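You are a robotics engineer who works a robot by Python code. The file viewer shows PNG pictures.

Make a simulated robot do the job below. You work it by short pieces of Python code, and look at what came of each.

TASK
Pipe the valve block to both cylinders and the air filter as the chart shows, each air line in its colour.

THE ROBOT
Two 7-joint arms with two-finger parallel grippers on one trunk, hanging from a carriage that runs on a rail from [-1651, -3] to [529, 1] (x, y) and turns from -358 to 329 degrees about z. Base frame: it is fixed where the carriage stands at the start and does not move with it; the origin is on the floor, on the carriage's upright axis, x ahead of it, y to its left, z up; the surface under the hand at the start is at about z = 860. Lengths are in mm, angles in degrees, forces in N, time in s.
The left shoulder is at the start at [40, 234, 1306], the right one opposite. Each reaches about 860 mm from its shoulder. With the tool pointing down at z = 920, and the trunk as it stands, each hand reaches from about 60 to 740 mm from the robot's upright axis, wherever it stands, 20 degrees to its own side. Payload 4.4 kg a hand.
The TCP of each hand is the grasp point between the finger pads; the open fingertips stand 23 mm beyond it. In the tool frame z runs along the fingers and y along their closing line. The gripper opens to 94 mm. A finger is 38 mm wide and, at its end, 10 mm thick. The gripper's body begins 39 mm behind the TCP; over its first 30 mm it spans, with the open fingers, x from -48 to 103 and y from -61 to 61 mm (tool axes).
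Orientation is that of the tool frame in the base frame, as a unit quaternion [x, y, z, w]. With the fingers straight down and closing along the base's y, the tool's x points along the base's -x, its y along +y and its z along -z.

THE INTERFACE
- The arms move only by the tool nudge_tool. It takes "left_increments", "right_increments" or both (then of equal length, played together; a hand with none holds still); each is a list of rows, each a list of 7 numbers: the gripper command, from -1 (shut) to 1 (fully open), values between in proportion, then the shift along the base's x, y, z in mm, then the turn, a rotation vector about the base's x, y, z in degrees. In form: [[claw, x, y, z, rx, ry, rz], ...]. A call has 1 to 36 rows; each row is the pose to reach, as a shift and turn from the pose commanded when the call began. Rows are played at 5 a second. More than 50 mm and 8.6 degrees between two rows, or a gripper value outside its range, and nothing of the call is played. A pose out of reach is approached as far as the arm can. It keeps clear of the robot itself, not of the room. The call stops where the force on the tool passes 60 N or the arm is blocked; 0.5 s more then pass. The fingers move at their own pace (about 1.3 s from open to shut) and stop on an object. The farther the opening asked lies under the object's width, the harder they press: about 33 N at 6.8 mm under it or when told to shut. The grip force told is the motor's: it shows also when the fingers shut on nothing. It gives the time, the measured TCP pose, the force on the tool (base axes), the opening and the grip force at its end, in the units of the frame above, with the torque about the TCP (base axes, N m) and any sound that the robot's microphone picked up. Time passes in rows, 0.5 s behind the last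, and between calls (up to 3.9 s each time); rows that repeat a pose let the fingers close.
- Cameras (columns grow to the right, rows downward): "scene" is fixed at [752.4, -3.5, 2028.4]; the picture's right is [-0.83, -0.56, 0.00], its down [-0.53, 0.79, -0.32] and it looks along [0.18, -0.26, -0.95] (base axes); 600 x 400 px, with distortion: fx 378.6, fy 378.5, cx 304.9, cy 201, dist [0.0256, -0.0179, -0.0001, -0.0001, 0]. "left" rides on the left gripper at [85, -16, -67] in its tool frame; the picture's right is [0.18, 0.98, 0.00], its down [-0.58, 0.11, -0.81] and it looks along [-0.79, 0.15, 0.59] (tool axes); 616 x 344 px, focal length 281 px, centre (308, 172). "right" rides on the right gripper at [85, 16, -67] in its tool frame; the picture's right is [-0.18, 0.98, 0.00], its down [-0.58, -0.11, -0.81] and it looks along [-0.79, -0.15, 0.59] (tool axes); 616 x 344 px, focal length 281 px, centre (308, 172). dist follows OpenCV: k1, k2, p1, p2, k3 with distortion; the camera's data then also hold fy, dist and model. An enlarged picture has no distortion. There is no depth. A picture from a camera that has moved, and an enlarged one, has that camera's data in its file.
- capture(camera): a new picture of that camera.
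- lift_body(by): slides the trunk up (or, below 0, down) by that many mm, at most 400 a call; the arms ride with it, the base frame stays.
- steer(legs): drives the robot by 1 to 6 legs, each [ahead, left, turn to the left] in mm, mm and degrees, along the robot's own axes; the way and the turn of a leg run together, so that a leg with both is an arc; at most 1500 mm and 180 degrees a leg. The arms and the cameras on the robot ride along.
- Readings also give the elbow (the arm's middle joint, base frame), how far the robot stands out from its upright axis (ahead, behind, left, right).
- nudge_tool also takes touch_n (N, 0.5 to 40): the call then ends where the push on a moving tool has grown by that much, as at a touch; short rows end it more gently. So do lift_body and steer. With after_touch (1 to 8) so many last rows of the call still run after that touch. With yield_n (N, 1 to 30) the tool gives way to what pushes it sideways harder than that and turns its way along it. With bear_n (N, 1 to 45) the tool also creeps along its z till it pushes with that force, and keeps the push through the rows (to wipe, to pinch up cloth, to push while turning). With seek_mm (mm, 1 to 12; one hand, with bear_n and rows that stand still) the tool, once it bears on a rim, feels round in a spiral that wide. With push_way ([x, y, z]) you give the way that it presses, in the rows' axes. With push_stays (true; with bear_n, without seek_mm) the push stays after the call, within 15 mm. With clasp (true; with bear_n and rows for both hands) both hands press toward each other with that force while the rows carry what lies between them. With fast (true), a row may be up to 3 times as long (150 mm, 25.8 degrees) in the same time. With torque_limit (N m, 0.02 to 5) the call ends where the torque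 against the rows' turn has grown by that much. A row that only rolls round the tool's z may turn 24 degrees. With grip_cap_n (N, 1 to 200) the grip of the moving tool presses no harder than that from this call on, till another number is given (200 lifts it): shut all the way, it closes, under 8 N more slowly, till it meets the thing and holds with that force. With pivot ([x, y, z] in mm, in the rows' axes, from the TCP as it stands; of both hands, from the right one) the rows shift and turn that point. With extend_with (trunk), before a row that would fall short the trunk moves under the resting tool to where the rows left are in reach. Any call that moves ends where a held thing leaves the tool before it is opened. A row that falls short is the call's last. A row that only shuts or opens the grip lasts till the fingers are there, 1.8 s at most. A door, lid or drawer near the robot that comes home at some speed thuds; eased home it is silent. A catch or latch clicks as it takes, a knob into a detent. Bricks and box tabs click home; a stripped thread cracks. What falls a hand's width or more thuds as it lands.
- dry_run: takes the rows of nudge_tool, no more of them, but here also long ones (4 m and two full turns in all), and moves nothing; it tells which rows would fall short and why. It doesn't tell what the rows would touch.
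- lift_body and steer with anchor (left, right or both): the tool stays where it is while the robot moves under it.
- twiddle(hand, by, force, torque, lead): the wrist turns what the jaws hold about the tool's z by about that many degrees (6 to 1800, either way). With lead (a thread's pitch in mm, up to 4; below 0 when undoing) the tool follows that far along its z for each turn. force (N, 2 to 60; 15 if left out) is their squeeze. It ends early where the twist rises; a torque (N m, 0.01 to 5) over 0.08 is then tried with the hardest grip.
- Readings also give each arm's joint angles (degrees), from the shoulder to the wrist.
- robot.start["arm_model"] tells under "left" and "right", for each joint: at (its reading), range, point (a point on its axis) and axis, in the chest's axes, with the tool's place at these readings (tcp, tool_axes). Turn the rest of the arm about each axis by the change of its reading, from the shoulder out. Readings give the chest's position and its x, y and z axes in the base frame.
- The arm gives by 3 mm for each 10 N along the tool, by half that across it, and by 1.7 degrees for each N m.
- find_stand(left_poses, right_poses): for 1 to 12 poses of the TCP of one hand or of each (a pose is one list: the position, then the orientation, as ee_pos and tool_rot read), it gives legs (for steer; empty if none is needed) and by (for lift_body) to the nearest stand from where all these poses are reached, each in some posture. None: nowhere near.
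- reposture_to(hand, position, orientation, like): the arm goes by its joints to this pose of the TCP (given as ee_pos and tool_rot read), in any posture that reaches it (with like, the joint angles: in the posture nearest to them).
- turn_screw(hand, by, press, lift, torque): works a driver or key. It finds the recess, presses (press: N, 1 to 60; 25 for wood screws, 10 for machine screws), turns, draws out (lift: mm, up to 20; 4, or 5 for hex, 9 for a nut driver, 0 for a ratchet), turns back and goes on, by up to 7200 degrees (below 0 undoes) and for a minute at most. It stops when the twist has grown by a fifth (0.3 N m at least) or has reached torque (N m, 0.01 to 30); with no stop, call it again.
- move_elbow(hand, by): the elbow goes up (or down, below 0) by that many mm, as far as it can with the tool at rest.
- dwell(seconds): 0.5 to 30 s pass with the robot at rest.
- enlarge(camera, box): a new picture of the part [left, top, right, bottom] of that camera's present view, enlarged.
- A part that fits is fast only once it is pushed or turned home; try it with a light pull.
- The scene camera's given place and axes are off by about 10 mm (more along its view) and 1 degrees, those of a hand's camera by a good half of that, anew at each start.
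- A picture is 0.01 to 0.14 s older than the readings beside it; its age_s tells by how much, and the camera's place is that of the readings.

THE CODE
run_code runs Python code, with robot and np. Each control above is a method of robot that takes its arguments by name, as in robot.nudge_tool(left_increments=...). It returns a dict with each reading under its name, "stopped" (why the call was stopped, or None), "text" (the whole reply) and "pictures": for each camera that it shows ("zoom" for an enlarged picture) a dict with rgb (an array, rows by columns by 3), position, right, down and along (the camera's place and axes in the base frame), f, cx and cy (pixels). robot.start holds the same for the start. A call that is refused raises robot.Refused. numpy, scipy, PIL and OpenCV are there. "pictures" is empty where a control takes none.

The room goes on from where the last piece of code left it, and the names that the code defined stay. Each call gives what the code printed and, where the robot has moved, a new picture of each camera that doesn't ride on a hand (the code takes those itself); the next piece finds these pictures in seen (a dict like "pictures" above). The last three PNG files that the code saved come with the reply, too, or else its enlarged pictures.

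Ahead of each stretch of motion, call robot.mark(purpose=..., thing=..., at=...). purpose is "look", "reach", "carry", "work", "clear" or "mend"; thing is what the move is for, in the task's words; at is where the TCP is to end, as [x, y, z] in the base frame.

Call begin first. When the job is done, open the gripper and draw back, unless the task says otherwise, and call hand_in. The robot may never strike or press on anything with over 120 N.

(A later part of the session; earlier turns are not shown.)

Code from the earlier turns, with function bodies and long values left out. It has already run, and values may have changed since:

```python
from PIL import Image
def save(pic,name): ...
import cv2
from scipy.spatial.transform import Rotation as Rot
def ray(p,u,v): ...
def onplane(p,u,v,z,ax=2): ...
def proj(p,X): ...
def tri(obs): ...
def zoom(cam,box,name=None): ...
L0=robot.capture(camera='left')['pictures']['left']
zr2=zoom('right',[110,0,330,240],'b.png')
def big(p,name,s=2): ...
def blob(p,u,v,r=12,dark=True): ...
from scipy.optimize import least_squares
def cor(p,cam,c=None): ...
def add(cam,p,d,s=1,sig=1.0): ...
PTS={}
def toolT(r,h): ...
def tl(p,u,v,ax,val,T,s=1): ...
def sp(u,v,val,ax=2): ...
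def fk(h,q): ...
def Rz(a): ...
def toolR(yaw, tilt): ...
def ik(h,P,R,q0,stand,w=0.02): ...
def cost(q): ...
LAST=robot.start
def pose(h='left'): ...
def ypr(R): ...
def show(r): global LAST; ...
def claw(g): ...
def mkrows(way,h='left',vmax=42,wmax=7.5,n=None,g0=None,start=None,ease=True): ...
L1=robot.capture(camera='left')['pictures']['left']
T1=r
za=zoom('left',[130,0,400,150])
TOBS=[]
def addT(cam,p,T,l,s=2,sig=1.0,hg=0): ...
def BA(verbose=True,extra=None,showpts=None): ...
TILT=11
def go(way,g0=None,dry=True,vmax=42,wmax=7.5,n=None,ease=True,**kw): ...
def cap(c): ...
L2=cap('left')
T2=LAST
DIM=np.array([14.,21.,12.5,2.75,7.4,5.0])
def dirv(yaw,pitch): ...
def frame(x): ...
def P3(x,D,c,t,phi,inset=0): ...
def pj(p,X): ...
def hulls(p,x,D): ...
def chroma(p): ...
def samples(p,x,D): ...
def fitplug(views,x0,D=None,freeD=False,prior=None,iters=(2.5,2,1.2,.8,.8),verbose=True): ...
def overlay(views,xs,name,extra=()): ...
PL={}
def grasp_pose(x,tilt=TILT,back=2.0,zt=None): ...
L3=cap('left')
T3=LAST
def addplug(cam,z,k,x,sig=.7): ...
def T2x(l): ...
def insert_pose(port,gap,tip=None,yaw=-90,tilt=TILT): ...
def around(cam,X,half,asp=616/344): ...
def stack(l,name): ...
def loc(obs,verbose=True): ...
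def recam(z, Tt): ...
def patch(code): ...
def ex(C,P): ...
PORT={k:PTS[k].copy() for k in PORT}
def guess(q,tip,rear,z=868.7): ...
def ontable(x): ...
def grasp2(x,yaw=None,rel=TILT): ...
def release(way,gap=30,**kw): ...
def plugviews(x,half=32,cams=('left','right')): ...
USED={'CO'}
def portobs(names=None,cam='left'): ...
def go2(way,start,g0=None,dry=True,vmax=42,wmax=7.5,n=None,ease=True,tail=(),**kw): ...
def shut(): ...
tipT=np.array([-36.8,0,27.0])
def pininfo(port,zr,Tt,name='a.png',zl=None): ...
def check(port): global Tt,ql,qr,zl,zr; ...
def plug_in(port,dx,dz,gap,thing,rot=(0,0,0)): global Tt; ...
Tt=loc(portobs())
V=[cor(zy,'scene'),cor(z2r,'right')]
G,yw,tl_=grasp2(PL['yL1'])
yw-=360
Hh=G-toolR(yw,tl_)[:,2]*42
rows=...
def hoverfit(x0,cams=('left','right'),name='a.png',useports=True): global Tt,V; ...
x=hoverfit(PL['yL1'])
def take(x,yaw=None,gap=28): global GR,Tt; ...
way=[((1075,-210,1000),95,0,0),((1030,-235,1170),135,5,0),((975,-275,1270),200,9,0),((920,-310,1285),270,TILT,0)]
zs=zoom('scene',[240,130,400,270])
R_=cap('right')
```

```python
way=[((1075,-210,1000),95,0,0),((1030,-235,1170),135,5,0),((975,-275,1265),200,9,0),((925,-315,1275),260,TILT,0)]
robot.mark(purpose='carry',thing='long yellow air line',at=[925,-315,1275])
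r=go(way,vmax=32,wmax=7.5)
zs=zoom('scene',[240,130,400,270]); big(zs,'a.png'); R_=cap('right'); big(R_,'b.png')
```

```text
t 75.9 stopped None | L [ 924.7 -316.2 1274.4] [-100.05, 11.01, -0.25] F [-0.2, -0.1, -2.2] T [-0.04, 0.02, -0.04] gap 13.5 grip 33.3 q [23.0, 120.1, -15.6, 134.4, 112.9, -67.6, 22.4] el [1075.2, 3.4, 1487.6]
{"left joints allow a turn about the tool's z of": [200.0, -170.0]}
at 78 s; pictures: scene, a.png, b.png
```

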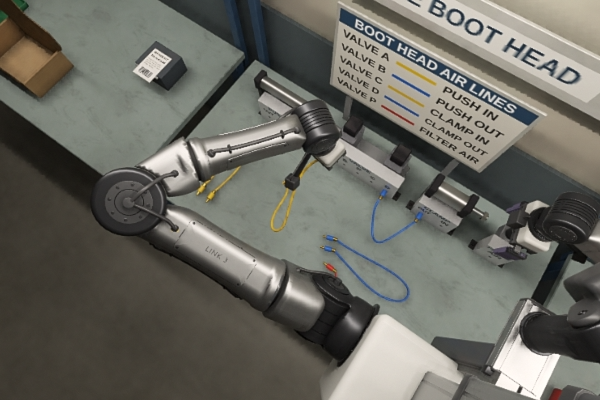

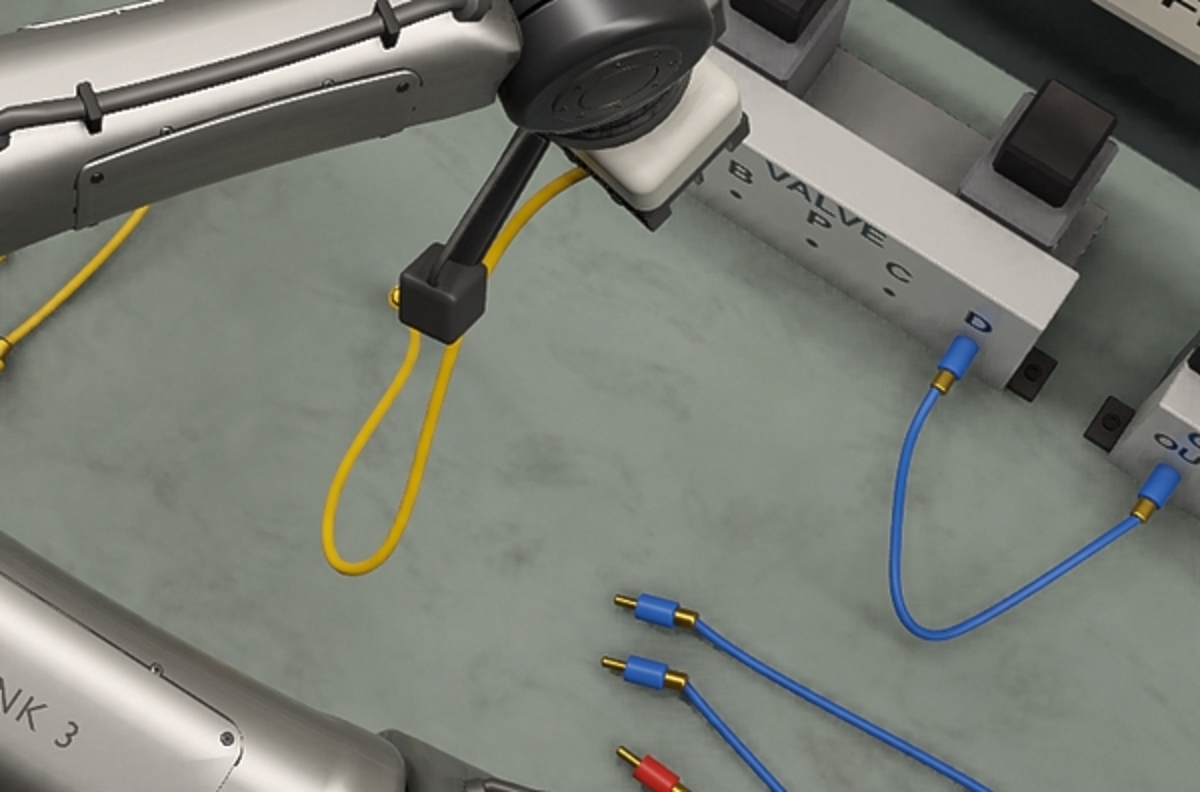

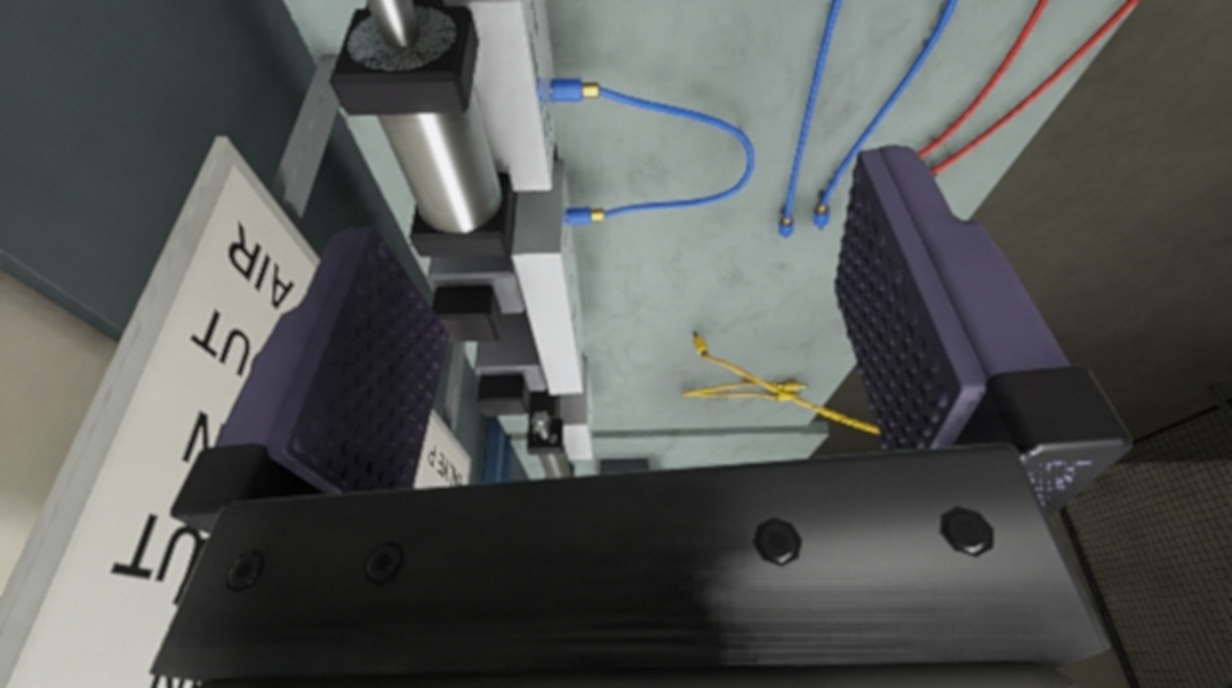

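```python
X,e=T2x([(zs,'scene',397,297),(R_,'right',703,353)]); print(X,e,X-pose()[0])
print(onplane(cor(R_,'right'),695/2,332/2,X[0],0))
for z in(1030,1080,1130): print(onplane(cor(zs,'scene'),352/2,572/2,z))
Sx=cor(zs,'scene'); print('bS tip of U',T2x([(zs,'scene',925,632),(R_,'right',752,162)]))
```

```text
[1056.1 -310.   897.4] [0.84, 0.84] [ 131.4    6.2 -377. ]
[1056.1 -318.   865.4]
[ 954.6 -147.6 1030. ]
[ 944.6 -140.7 1080. ]
[ 934.6 -133.8 1130. ]
bS tip of U (array([ 709.1, -315. ,  911.2]), [0.9, 0.9])
at 78 s; pictures: none, as the robot has not moved
```

```python
robot.mark(purpose='carry',thing='long yellow air line',at=insert_pose('CI',12).tolist())
r=go([((800,-315,1130),-92,TILT,0),((680,-335,1010),-90,TILT,0)],vmax=28)
T=pose(); x0=np.r_[T[0]+T[1]@tipT,ypr(T[1])[0],ypr(T[1])[1]-TILT]
zr=around('right',x0[:3]+[0,20,0],30); zl=around('left',x0[:3]+[0,20,0],26)
overlay([cor(zl,'left'),cor(zr,'right')],[x0],'a.png'); R_=cap('right'); big(R_,'b.png')
```

```text
DRY left hand would fall short: row 5, 6, 7, 8, 9, 10, 11, 12, 13, 14, 15 (row 5: joint 4 at its end (1 is at the shoulder); short by 29.0 mm and 1.0 degrees; another posture of the arm reaches the last pose; with extend_with the robot looks for a place from which the rows are in reach)
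at 81 s; pictures: scene, a.png, b.png
```

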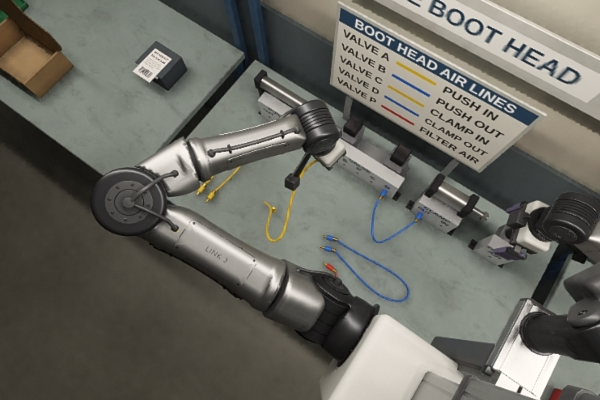

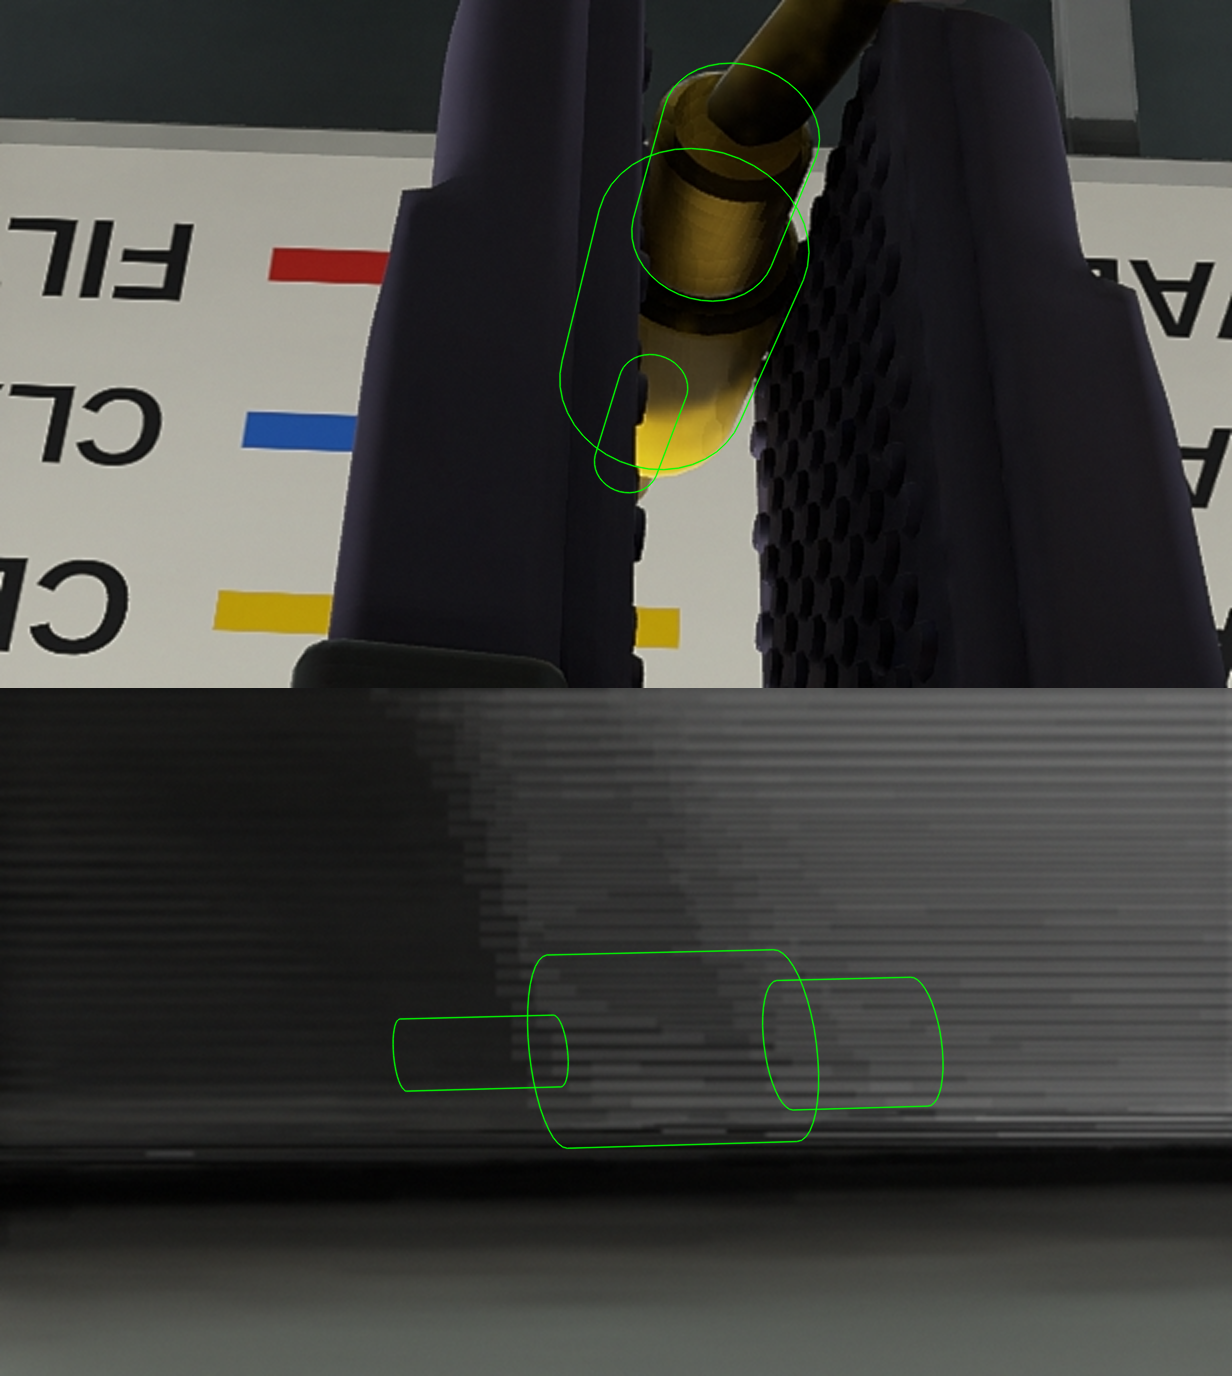

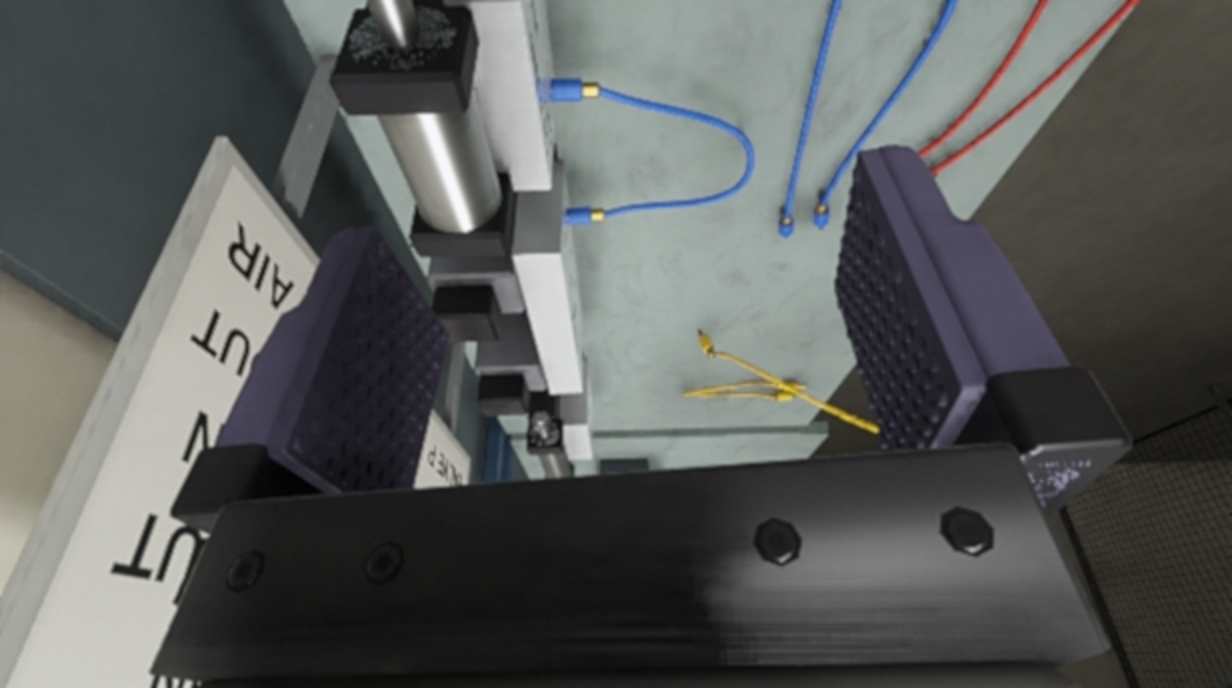

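```python
ims=[]
for i in range(3):
    r=robot.enlarge(camera='scene',box=[240,160,340,250]); zs=r['pictures']['zoom']; zr=zoom('right',[320,150,450,225]); print(r.get('t'))
    ims.append(np.hstack([zs['rgb'][:344],zr['rgb']]))
Image.fromarray(np.vstack(ims)).save('a.png')
```

```text
None
None
None
at 88 s; pictures: a.png
```

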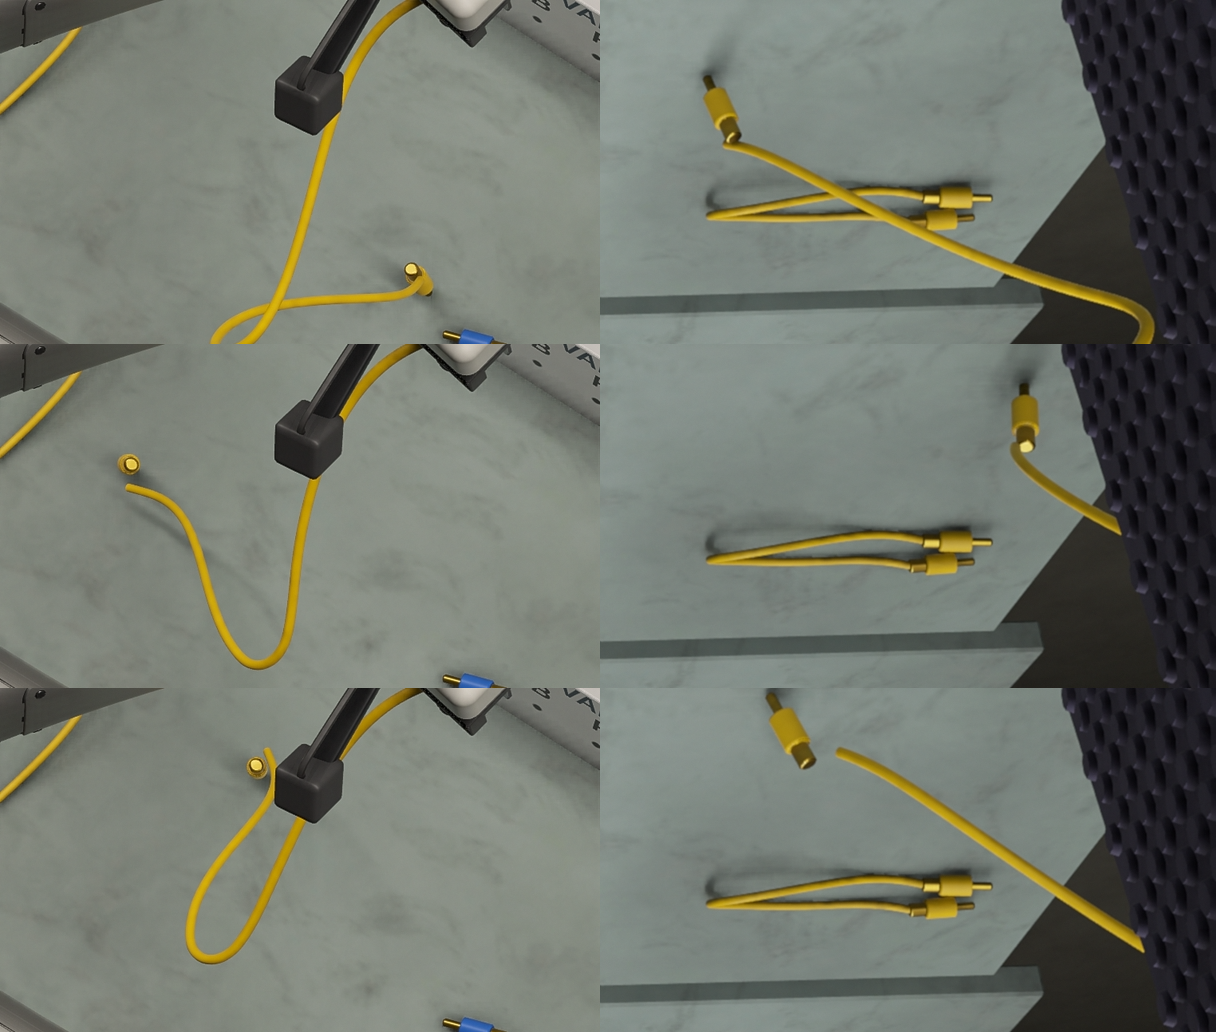

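```python
robot.mark(purpose='carry',thing='long yellow air line',at=insert_pose('CI',12).tolist())
r=go([((900,-360,1130),-95,TILT,0),((810,-375,1040),-90,TILT,0),((690,-370,1000),-90,TILT,0)],vmax=28)
T=pose(); x0=np.r_[T[0]+T[1]@tipT,ypr(T[1])[0],ypr(T[1])[1]-TILT]
zr=around('right',x0[:3]+[0,20,0],30); zl=around('left',x0[:3]+[0,20,0],26)
overlay([cor(zl,'left'),cor(zr,'right')],[x0],'a.png'); R_=cap('right'); big(R_,'b.png')
```

```text
t 94.2 stopped None | L [ 692.5 -368.3 1001. ] [-90.06, 11.36, 0.17] F [1.0, -0.1, -0.6] T [0.0, -0.08, -0.01] gap 13.4 grip 33.2 q [46.8, 47.9, -70.8, 133.4, 48.6, -95.8, 76.9] el [1003.3, -247.7, 1130.6]
{"left joints allow a turn about the tool's z of": [280.0, -110.0]}
at 96 s; pictures: scene, a.png, b.png
```

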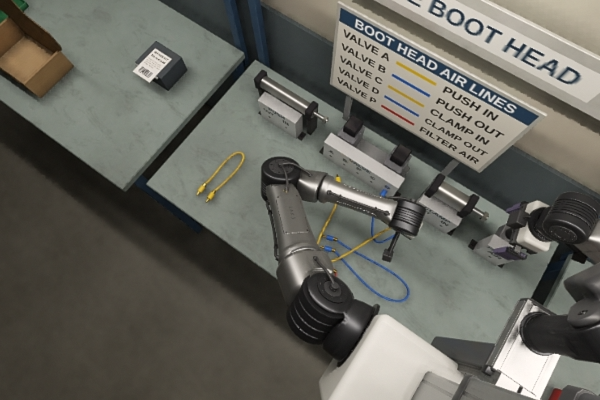

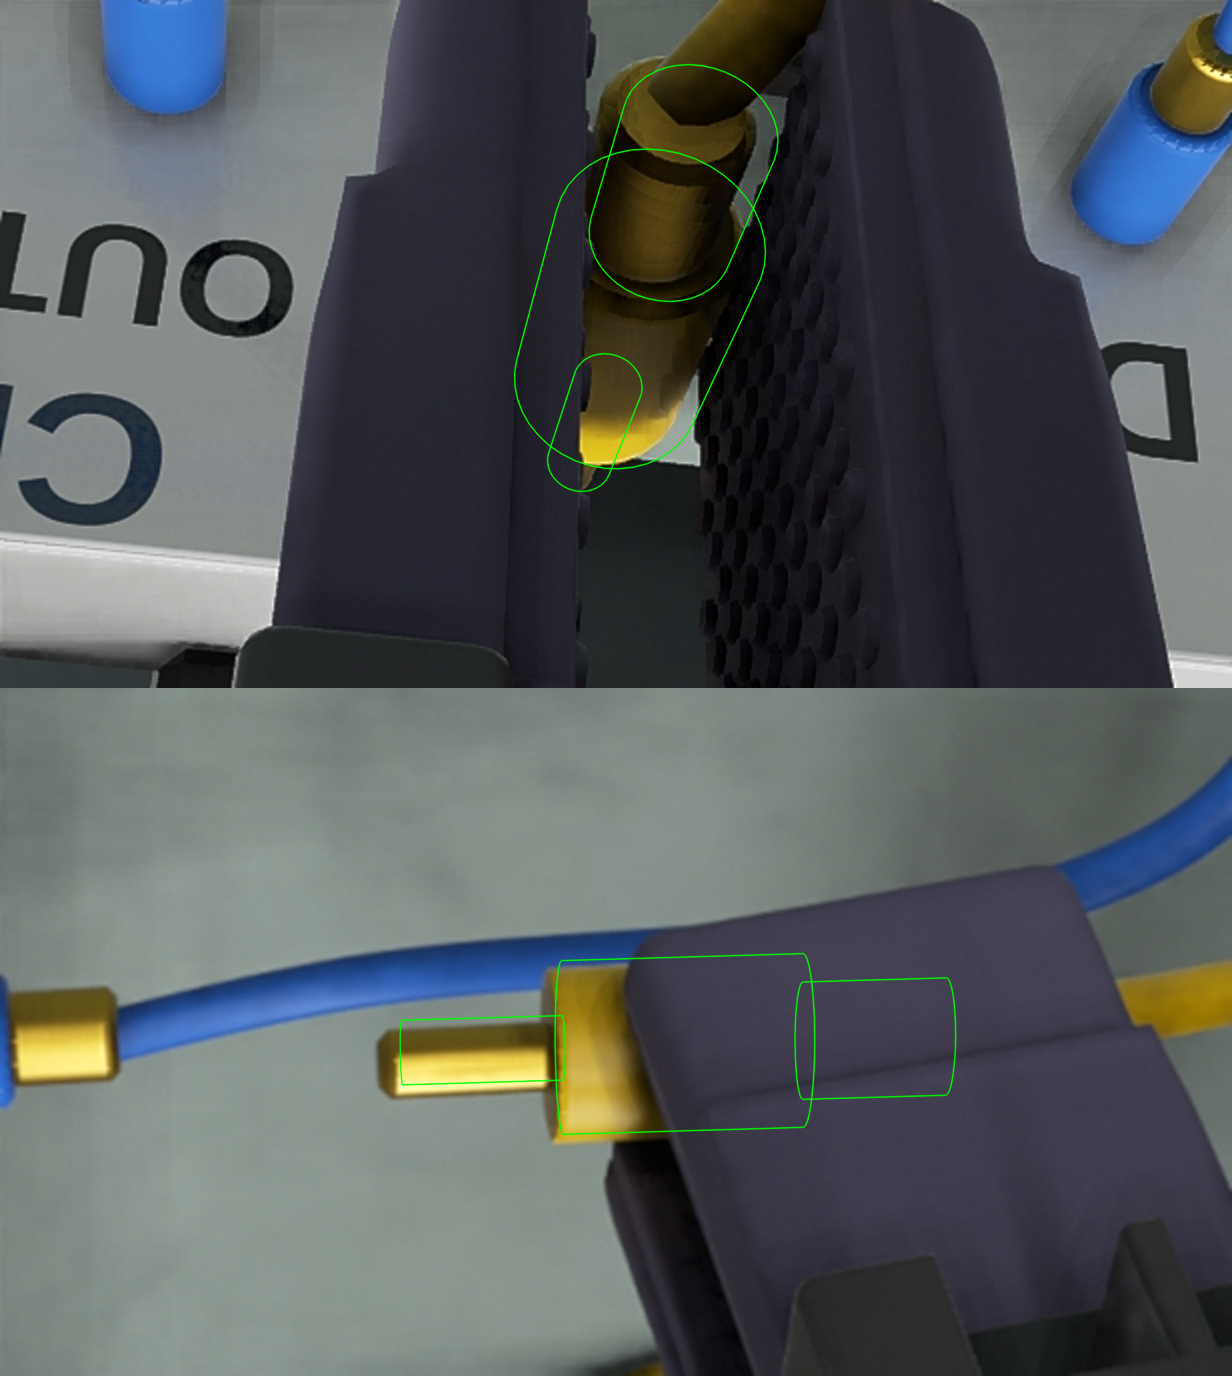

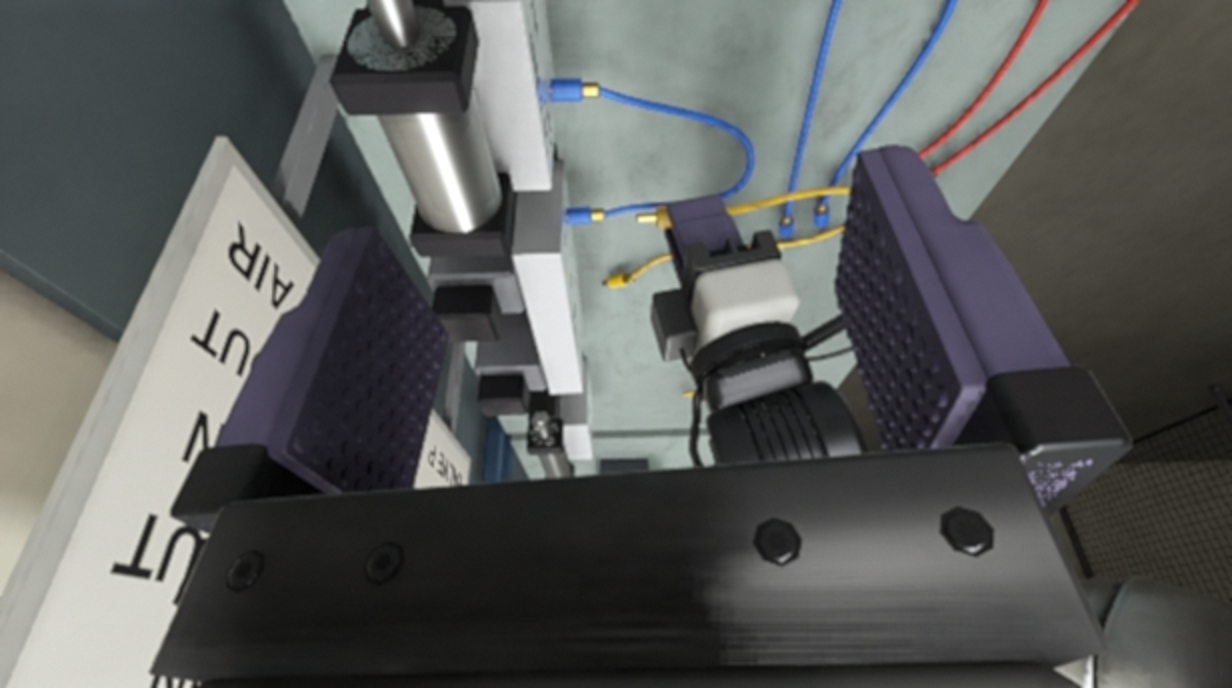

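```python
# fixed camera-in-tool, so that every picture is placed by one tool pose
ps=[];Rs=[]
for p,r_ in((L0,robot.start),(L1,T1),(L2,T2),(L3,T3)):
    t,R=toolT(r_,'left'); ps.append(R.T@(p['position']-t)); Rs.append(R.T@np.array([p['right'],p['down'],p['along']]).T)
CT=np.mean(ps,0); CR=Rot.from_matrix(Rs).mean().as_matrix(); print(np.round(ps,2),np.round(CR,4).tolist())
def recam(z,Tt):
    q=dict(z); q['position']=Tt[0]+Tt[1]@CT; q['right'],q['down'],q['along']=(Tt[1]@CR).T; return cor(q,'left')
def loc(obs,verbose=True):
    p0,R0=pose()
    def TT(d): return p0+d[:3],Rot.from_rotvec(np.radians(d[3:])).as_matrix()@R0
    def f(d):
        r=[]
        for k,z,u,v in obs:
            q=recam(z,TT(d)); X=PORT[k]; s=q['f']/((X-q['position'])@q['along']); r+=list((proj(q,X)-[u,v])/s/.2)
        return np.r_[r,d/[1.3,1.3,1.3,.15,.15,.15]]
    s=least_squares(f,np.zeros(6)); d=s.x
    if verbose: print('loc',np.round(d,2).tolist(),'res mm',np.round(s.fun[:-6]*.2,2).tolist(),'true TCP',p0+d[:3])
    return TT(d)
tipT=np.array([-38.2,0,26.9])
Pp=insert_pose('CI',12)
r=go([((600,-385,950),-90,TILT,0),(Pp,-90,TILT,0)],vmax=22)
if r:
    Tt=loc(portobs()); zl=around('left',PORT['CI']+[0,20,0],28); ql=recam(zl,Tt); y,t,_=ypr(Tt[1]); x0=np.r_[Tt[0]+Tt[1]@tipT,y,t-TILT]
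    print(x0[:3]-PORT['CI']); overlay([ql],[x0],'a.png',extra=[PORT['CI']]); L_=cap('left'); big(L_,'b.png'); big(cap('right'),'c.png')
```

```text
[[ 82.7 -16.2 -66.9]
 [ 84.5 -15.1 -65.9]
 [ 84.2 -16.3 -67.3]
 [ 85.3 -14.5 -65.1]] [[0.185, -0.5817, -0.7921], [0.9827, 0.1087, 0.1497], [-0.001, -0.8061, 0.5918]]
t 97.9 stopped None | L [ 574.1 -417.2  920.4] [-90.01, 10.79, -0.08] F [-0.3, 0.4, 0.4] T [0.01, 0.0, -0.04] gap 13.4 grip 33.4 q [45.6, 26.7, -76.9, 110.7, 39.8, -92.4, 76.7] el [885.4, -291.8, 1072.7]
{"left joints allow a turn about the tool's z of": [290.0, -150.0]}
ports []
loc [0.0, 0.0, 0.0, 0.0, 0.0, 0.0] res mm [] true TCP [ 574.1 -417.2  920.4]
[-1.4 11.5 -0.7]
at 98 s; pictures: scene, a.png, b.png, c.png
```

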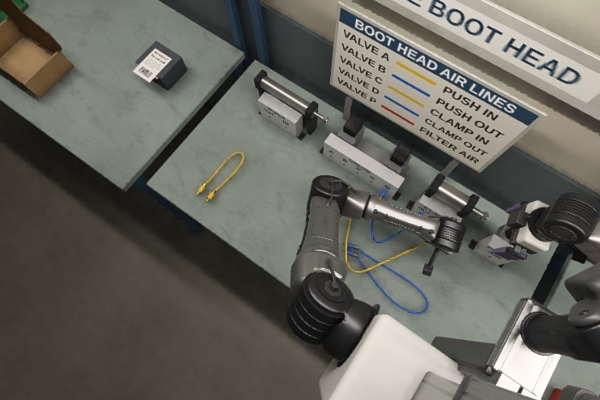

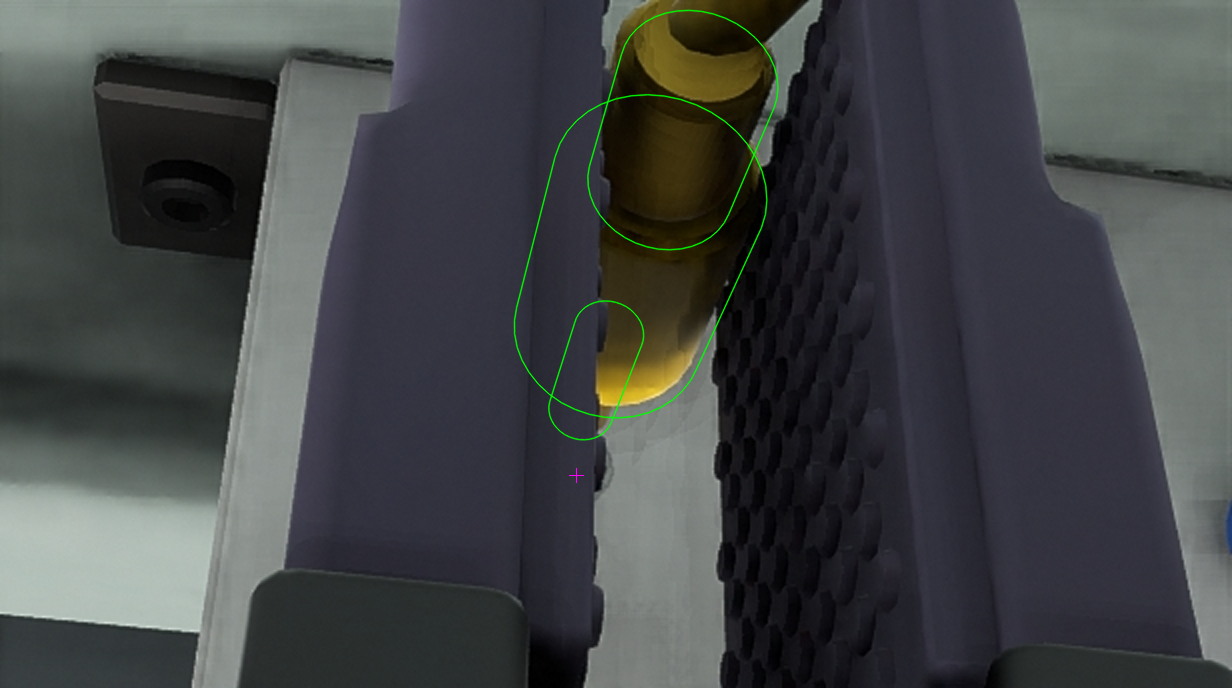

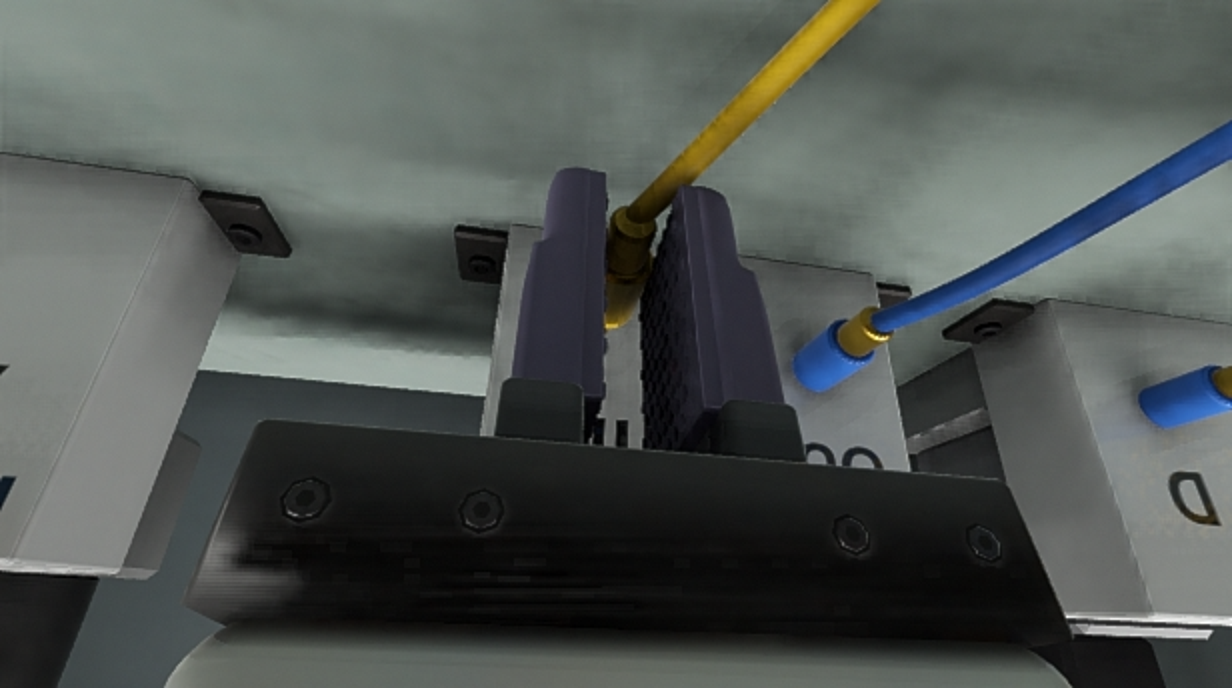

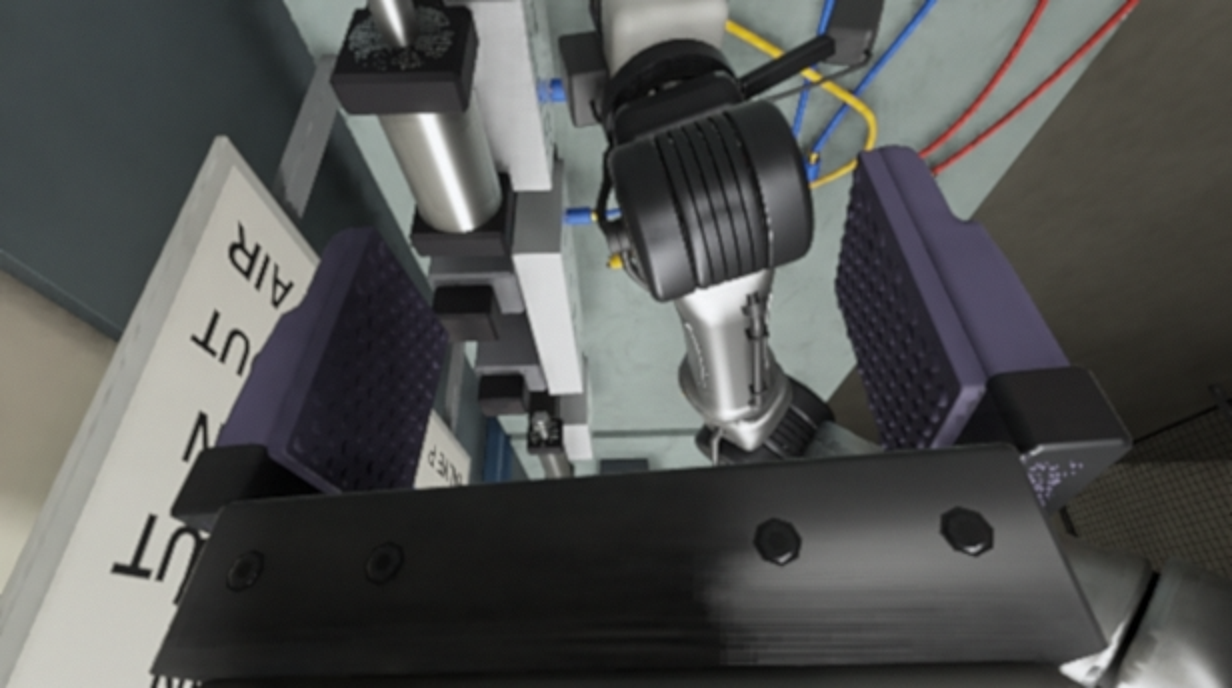

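```python
CTN={'left':np.array([85,-16,-67.]),'right':np.array([85,16,-67.])}
a=np.arctan2(16,85); al=-CTN['left']/np.linalg.norm(CTN['left']); rt=np.array([np.sin(a),np.cos(a),0]); dn=np.cross(al,rt)
print(np.round(np.array([rt,dn,al]).T,4).tolist())
CRN={'left':Rot.from_matrix(np.array([[0.1850,-0.5817,-0.7921],[0.9827,0.1092,0.1493],[0,-0.8061,0.5918]])).as_matrix()}
CRN['right']=np.diag([1,-1,1.])@CRN['left']@np.diag([-1,1,1.])
def camT(z,cam='left'):
    R=Rot.from_matrix(np.array([z['right'],z['down'],z['along']]).T).as_matrix()@CRN[cam].T
    return np.array(z['position'])-R@CTN[cam],R
TOBS[:]=[o if o[2]=='scene' else o[:7]+(camT(o[3],o[2]),o[8]) for o in TOBS]
TOBS[:]=[o[:7]+(camT(za) if o[0] in('sa','sb') else camT(zr2,'right'),o[8]) if o[2]=='scene' else o for o in TOBS]
c=BA.__code__
def patch(code):
    return code.replace(co_consts=tuple((.7,.7,.7,.12,.12,.12) if k==(1.2,1.2,1.2,.15,.15,.15) else (patch(k) if hasattr(k,'co_consts') else k) for k in code.co_consts))
BA.__code__=patch(c)
BA(extra=ex,showpts=list(PORT)+['cFBR','cFBL','fFBL'])
PORT={k:PTS[k].copy() for k in PORT}
CT,CR=CTN['left'],CRN['left']
zc1=zoom('left',[60,70,280,150]); zc2=zoom('left',[380,120,560,210])
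overlay([cor(zc1,'left'),cor(zc2,'left')],[],'a.png',extra=[PTS['cFBR'],PTS['cFBL'],PTS['fFBL']])
```

```text
[[0.185, -0.6018, -0.7769], [0.9827, 0.1133, 0.1462], [0.0, -0.7906, 0.6124]]
rms 0.4138443686485614 {'sa': array([ 26.9,  39.2, -48.9]), 'sb': array([ 26.9,  21.5, -48.9]), 'tipR': array([18.9,  1.1, 22.2])}
scene [-0.74, -7.23, -12.13, -1.18, -0.54, -0.97] [1.16, 1.51, 0.93, 0.08, 0.06, 0.05]
left [-1.55, 0.39, -4.07, -0.36, -0.18, -0.06] [0.15, 0.54, 0.45, 0.1, 0.08, 0.05]
right [0.37, -0.27, -0.89, 0.93, -0.4, -0.07] [0.17, 0.52, 0.44, 0.09, 0.08, 0.07]
A [ 984.3 -470.9  901.3] [0.5 0.5 0.5]
B [ 932.3 -470.9  901.3] [0.5 0.5 0.6]
C [ 828.2 -470.9  901.3] [0.4 0.5 0.6]
CI [ 575.  -471.   901.3] [0.4 0.5 0.5]
CO [ 645.  -471.   901.3] [0.4 0.5 0.5]
D [ 776.2 -470.9  901.3] [0.4 0.5 0.5]
F [ 410.  -471.1  901.3] [0.5 0.6 0.6]
P [ 880.3 -470.9  901.3] [0.5 0.5 0.6]
PI [1165.2 -470.9  901.3] [0.6 0.6 0.6]
PO [1235.2 -470.9  901.3] [0.7 0.6 0.5]
cFBL [ 674.2 -471.8  861.4] [0.7 0.7 0.6]
cFBR [ 546.  -471.4  861.1] [0.6 0.6 0.6]
fFBL [ 449.5 -471.9  861.6] [0.6 0.7 0.7]
big pBTR right [-3.4  0.3]
at 98 s; pictures: a.png
```

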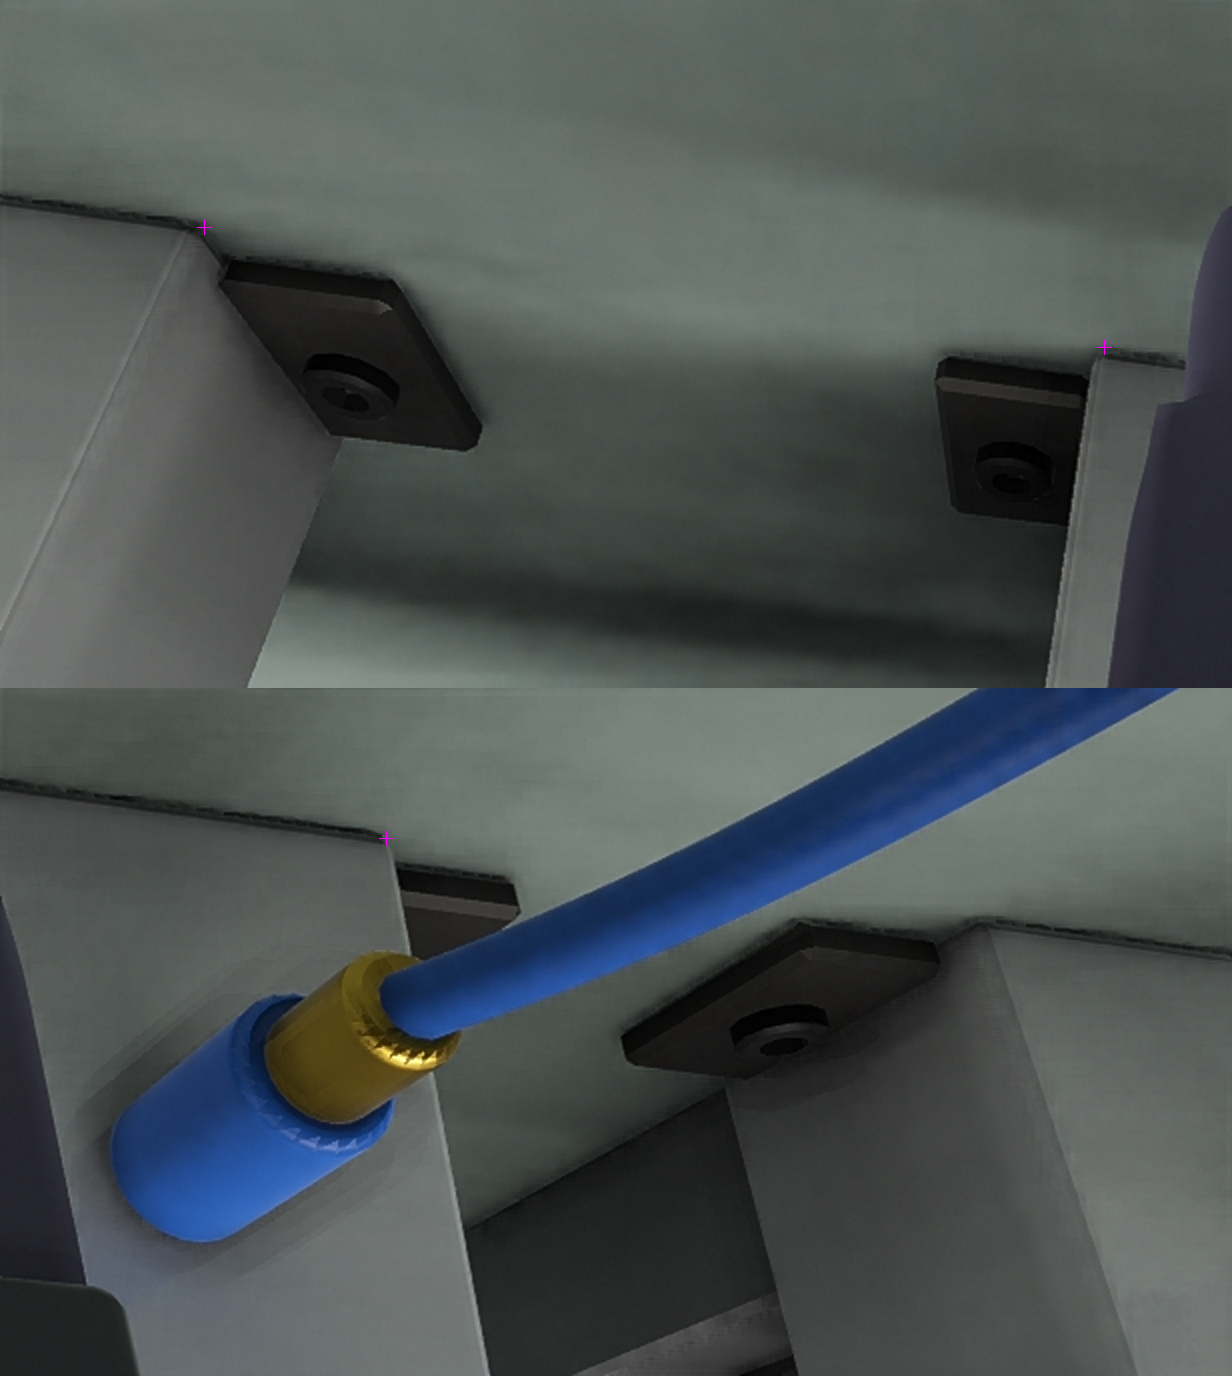

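```python
def now(): return camT(cap('left'))
def loc(obs,verbose=True):
    p0,R0=now()
    def TT(d): return p0+d[:3],Rot.from_rotvec(np.radians(d[3:])).as_matrix()@R0
    def f(d):
        r=[]
        for k,z,u,v in obs:
            q=recam(z,TT(d)); X=PORT[k] if k in PORT else PTS[k]; s=q['f']/((X-q['position'])@q['along']); r+=list((proj(q,X)-[u,v])/s/(.2 if k in PORT else .4))
        return np.r_[r,d/[.7,.7,.7,.12,.12,.12]]
    s=least_squares(f,np.zeros(6)); d=s.x
    if verbose: print('loc',np.round(d,2).tolist(),'res',np.round(s.fun[:-6]*.2,2).tolist(),'true TCP',p0+d[:3])
    return TT(d)
Tt=loc([('cFBR',zc1,1098/2-.25,354/2-.25),('fFBL',zc1,196/2-.25,229/2-.25),('cFBL',zc2,386/2-.25,151/2-.25)])
def inhand(): y,t,_=ypr(Tt[1]); return np.r_[Tt[0]+Tt[1]@tipT,y,t-REL]
REL=TILT
zl=around('left',PORT['CI']+[0,20,0],20); ql=recam(zl,Tt); x0=inhand(); print(x0[:3]-PORT['CI'])
ph=np.linspace(0,2*np.pi,16,endpoint=False)
def ring(port,r=3.4): return list(PORT[port]+r*np.c_[np.cos(ph),0*ph,np.sin(ph)])
def overlay(views,xs,name,extra=(),port=None,gain=1.0):
    ims=[]
    for p in views:
        im=cv2.resize(np.clip(p['rgb']*gain,0,255).astype(np.uint8),None,fx=2,fy=2,interpolation=cv2.INTER_CUBIC)
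        for x in xs:
            for h in hulls(p,x,DIM): cv2.polylines(im,[np.int32((h*2+.5)*8)],True,(0,255,0),1,cv2.LINE_AA,3)
        for X in extra:
            u,v=pj(p,np.array([X],float))[0]*2+.5; cv2.drawMarker(im,(int(round(u)),int(round(v))),(255,0,255),cv2.MARKER_CROSS,14,1)
        if port: cv2.polylines(im,[np.int32((pj(p,np.array(ring(port)))*2+.5)*8)],True,(255,0,255),1,cv2.LINE_AA,3)
        ims.append(cv2.copyMakeBorder(im,0,0,0,1232-im.shape[1],0))
    Image.fromarray(np.vstack(ims)).save(name)
overlay([ql],[x0],'a.png',port='CI',gain=1.4)
q2=recam(zc2,Tt); xx=fitplug([q2],[*(PORT['CO']-[0,13.5,0]),-90,0],prior=lambda x:[(x[1]+484.5)/.3,(x[3]+90)/.5,x[4]/.5]); print(xx[:3]-PORT['CO'])
```

```text
loc [0.41, -0.2, -0.6, 0.01, -0.03, -0.0] res [0.11, -0.22, 0.04, 0.07, -0.09, 0.08] true TCP [ 574.8 -417.4  922.1]
[-0.2 11.   1.5]
plug [ 644.2 -482.3  903.6  -91.1    0. ] n [26] rms 1.44 sleeve z 903.6 
[ -0.8 -11.4   2.3]
at 98 s; pictures: a.png
```

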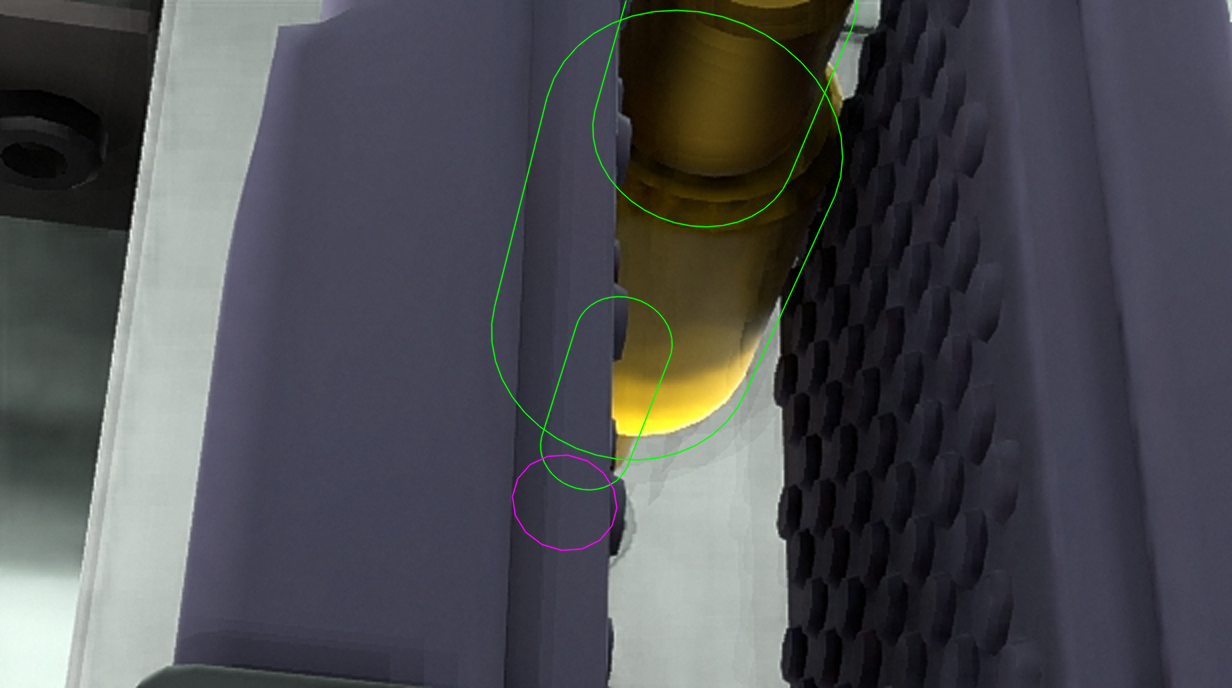

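```python
def press(F=None):
    F=np.array(LAST['left_ft_force'])
    return show(robot.nudge_tool(left_increments=[[-1,float(np.clip(F[0]*.2,-1,1)),0,float(np.clip(F[2]*.2,-1,1)),0,0,0]]*7,bear_n=20,push_way=[0,-1,0]))
def pull(port):
    y1=now()[0][1]
    r=show(robot.nudge_tool(left_increments=[[-1,0,0,0,0,0,0]]*5,bear_n=6,push_way=[0,1,0]))
    d=now()[0][1]-y1; print('gave by',round(d,1),'pull',r['left_ft_force']); 
    if d<2.5 and r['left_ft_force'][1]<-3.5: USED.add(port); return True
    return False
def plug_in(port,dx,dz,gap,thing,rot=(0,0,0)):
    p0=now()[0]; robot.mark(purpose='work',thing=thing,at=(p0+[dx,-gap-14,dz]).tolist())
    ys=[gap*.3,gap*.6]+list(np.arange(gap-1.5,gap+14.6,2.6))
    r=show(robot.nudge_tool(left_increments=[[-1,float(dx),-float(y),float(dz),*rot] for y in ys],touch_n=15))
    heard=str(r.get('heard','')); went=p0[1]-now()[0][1]; print('went',round(went,1),'of',gap+14)
    if went<gap+2.2: print('NOT IN'); return False
    if 'snap' not in heard: heard+=str(press().get('heard',''))
    if 'snap' not in heard: print('NO SNAP'); return False
    print('depth',round(p0[1]-now()[0][1]-gap,1))
    return pull(port)
ok=plug_in('CI',0.6,-0.3,11,'long yellow air line into CLAMP IN'); print(ok)
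big(cap('left'),'a.png'); zs=zoom('scene',[300,160,470,290]); big(zs,'b.png')
```

```text
t 100.4 stopped None | L [ 575.3 -437.1  920.3] [-90.0, 10.39, 0.0] F [2.8, 11.2, 4.3] T [0.14, -0.03, 0.06] gap 13.5 grip 33.1 q [46.8, 25.8, -75.9, 106.9, 41.4, -91.3, 74.1] el [882.1, -298.9, 1076.4]
{"left joints allow a turn about the tool's z of": [280.0, -150.0]}
went 20.7 of 25
t 102.9 stopped None | L [ 575.7 -440.8  921.4] [-90.15, 9.65, 0.09] F [2.1, 14.5, 2.6] T [0.32, -0.04, 0.07] gap 13.5 grip 32.9 q [47.1, 25.6, -75.5, 105.9, 42.3, -91.2, 73.3] el [881.7, -300.0, 1077.7]
{"left joints allow a turn about the tool's z of": [280.0, -150.0]}
NO SNAP
False
at 103 s; pictures: scene, a.png, b.png
```

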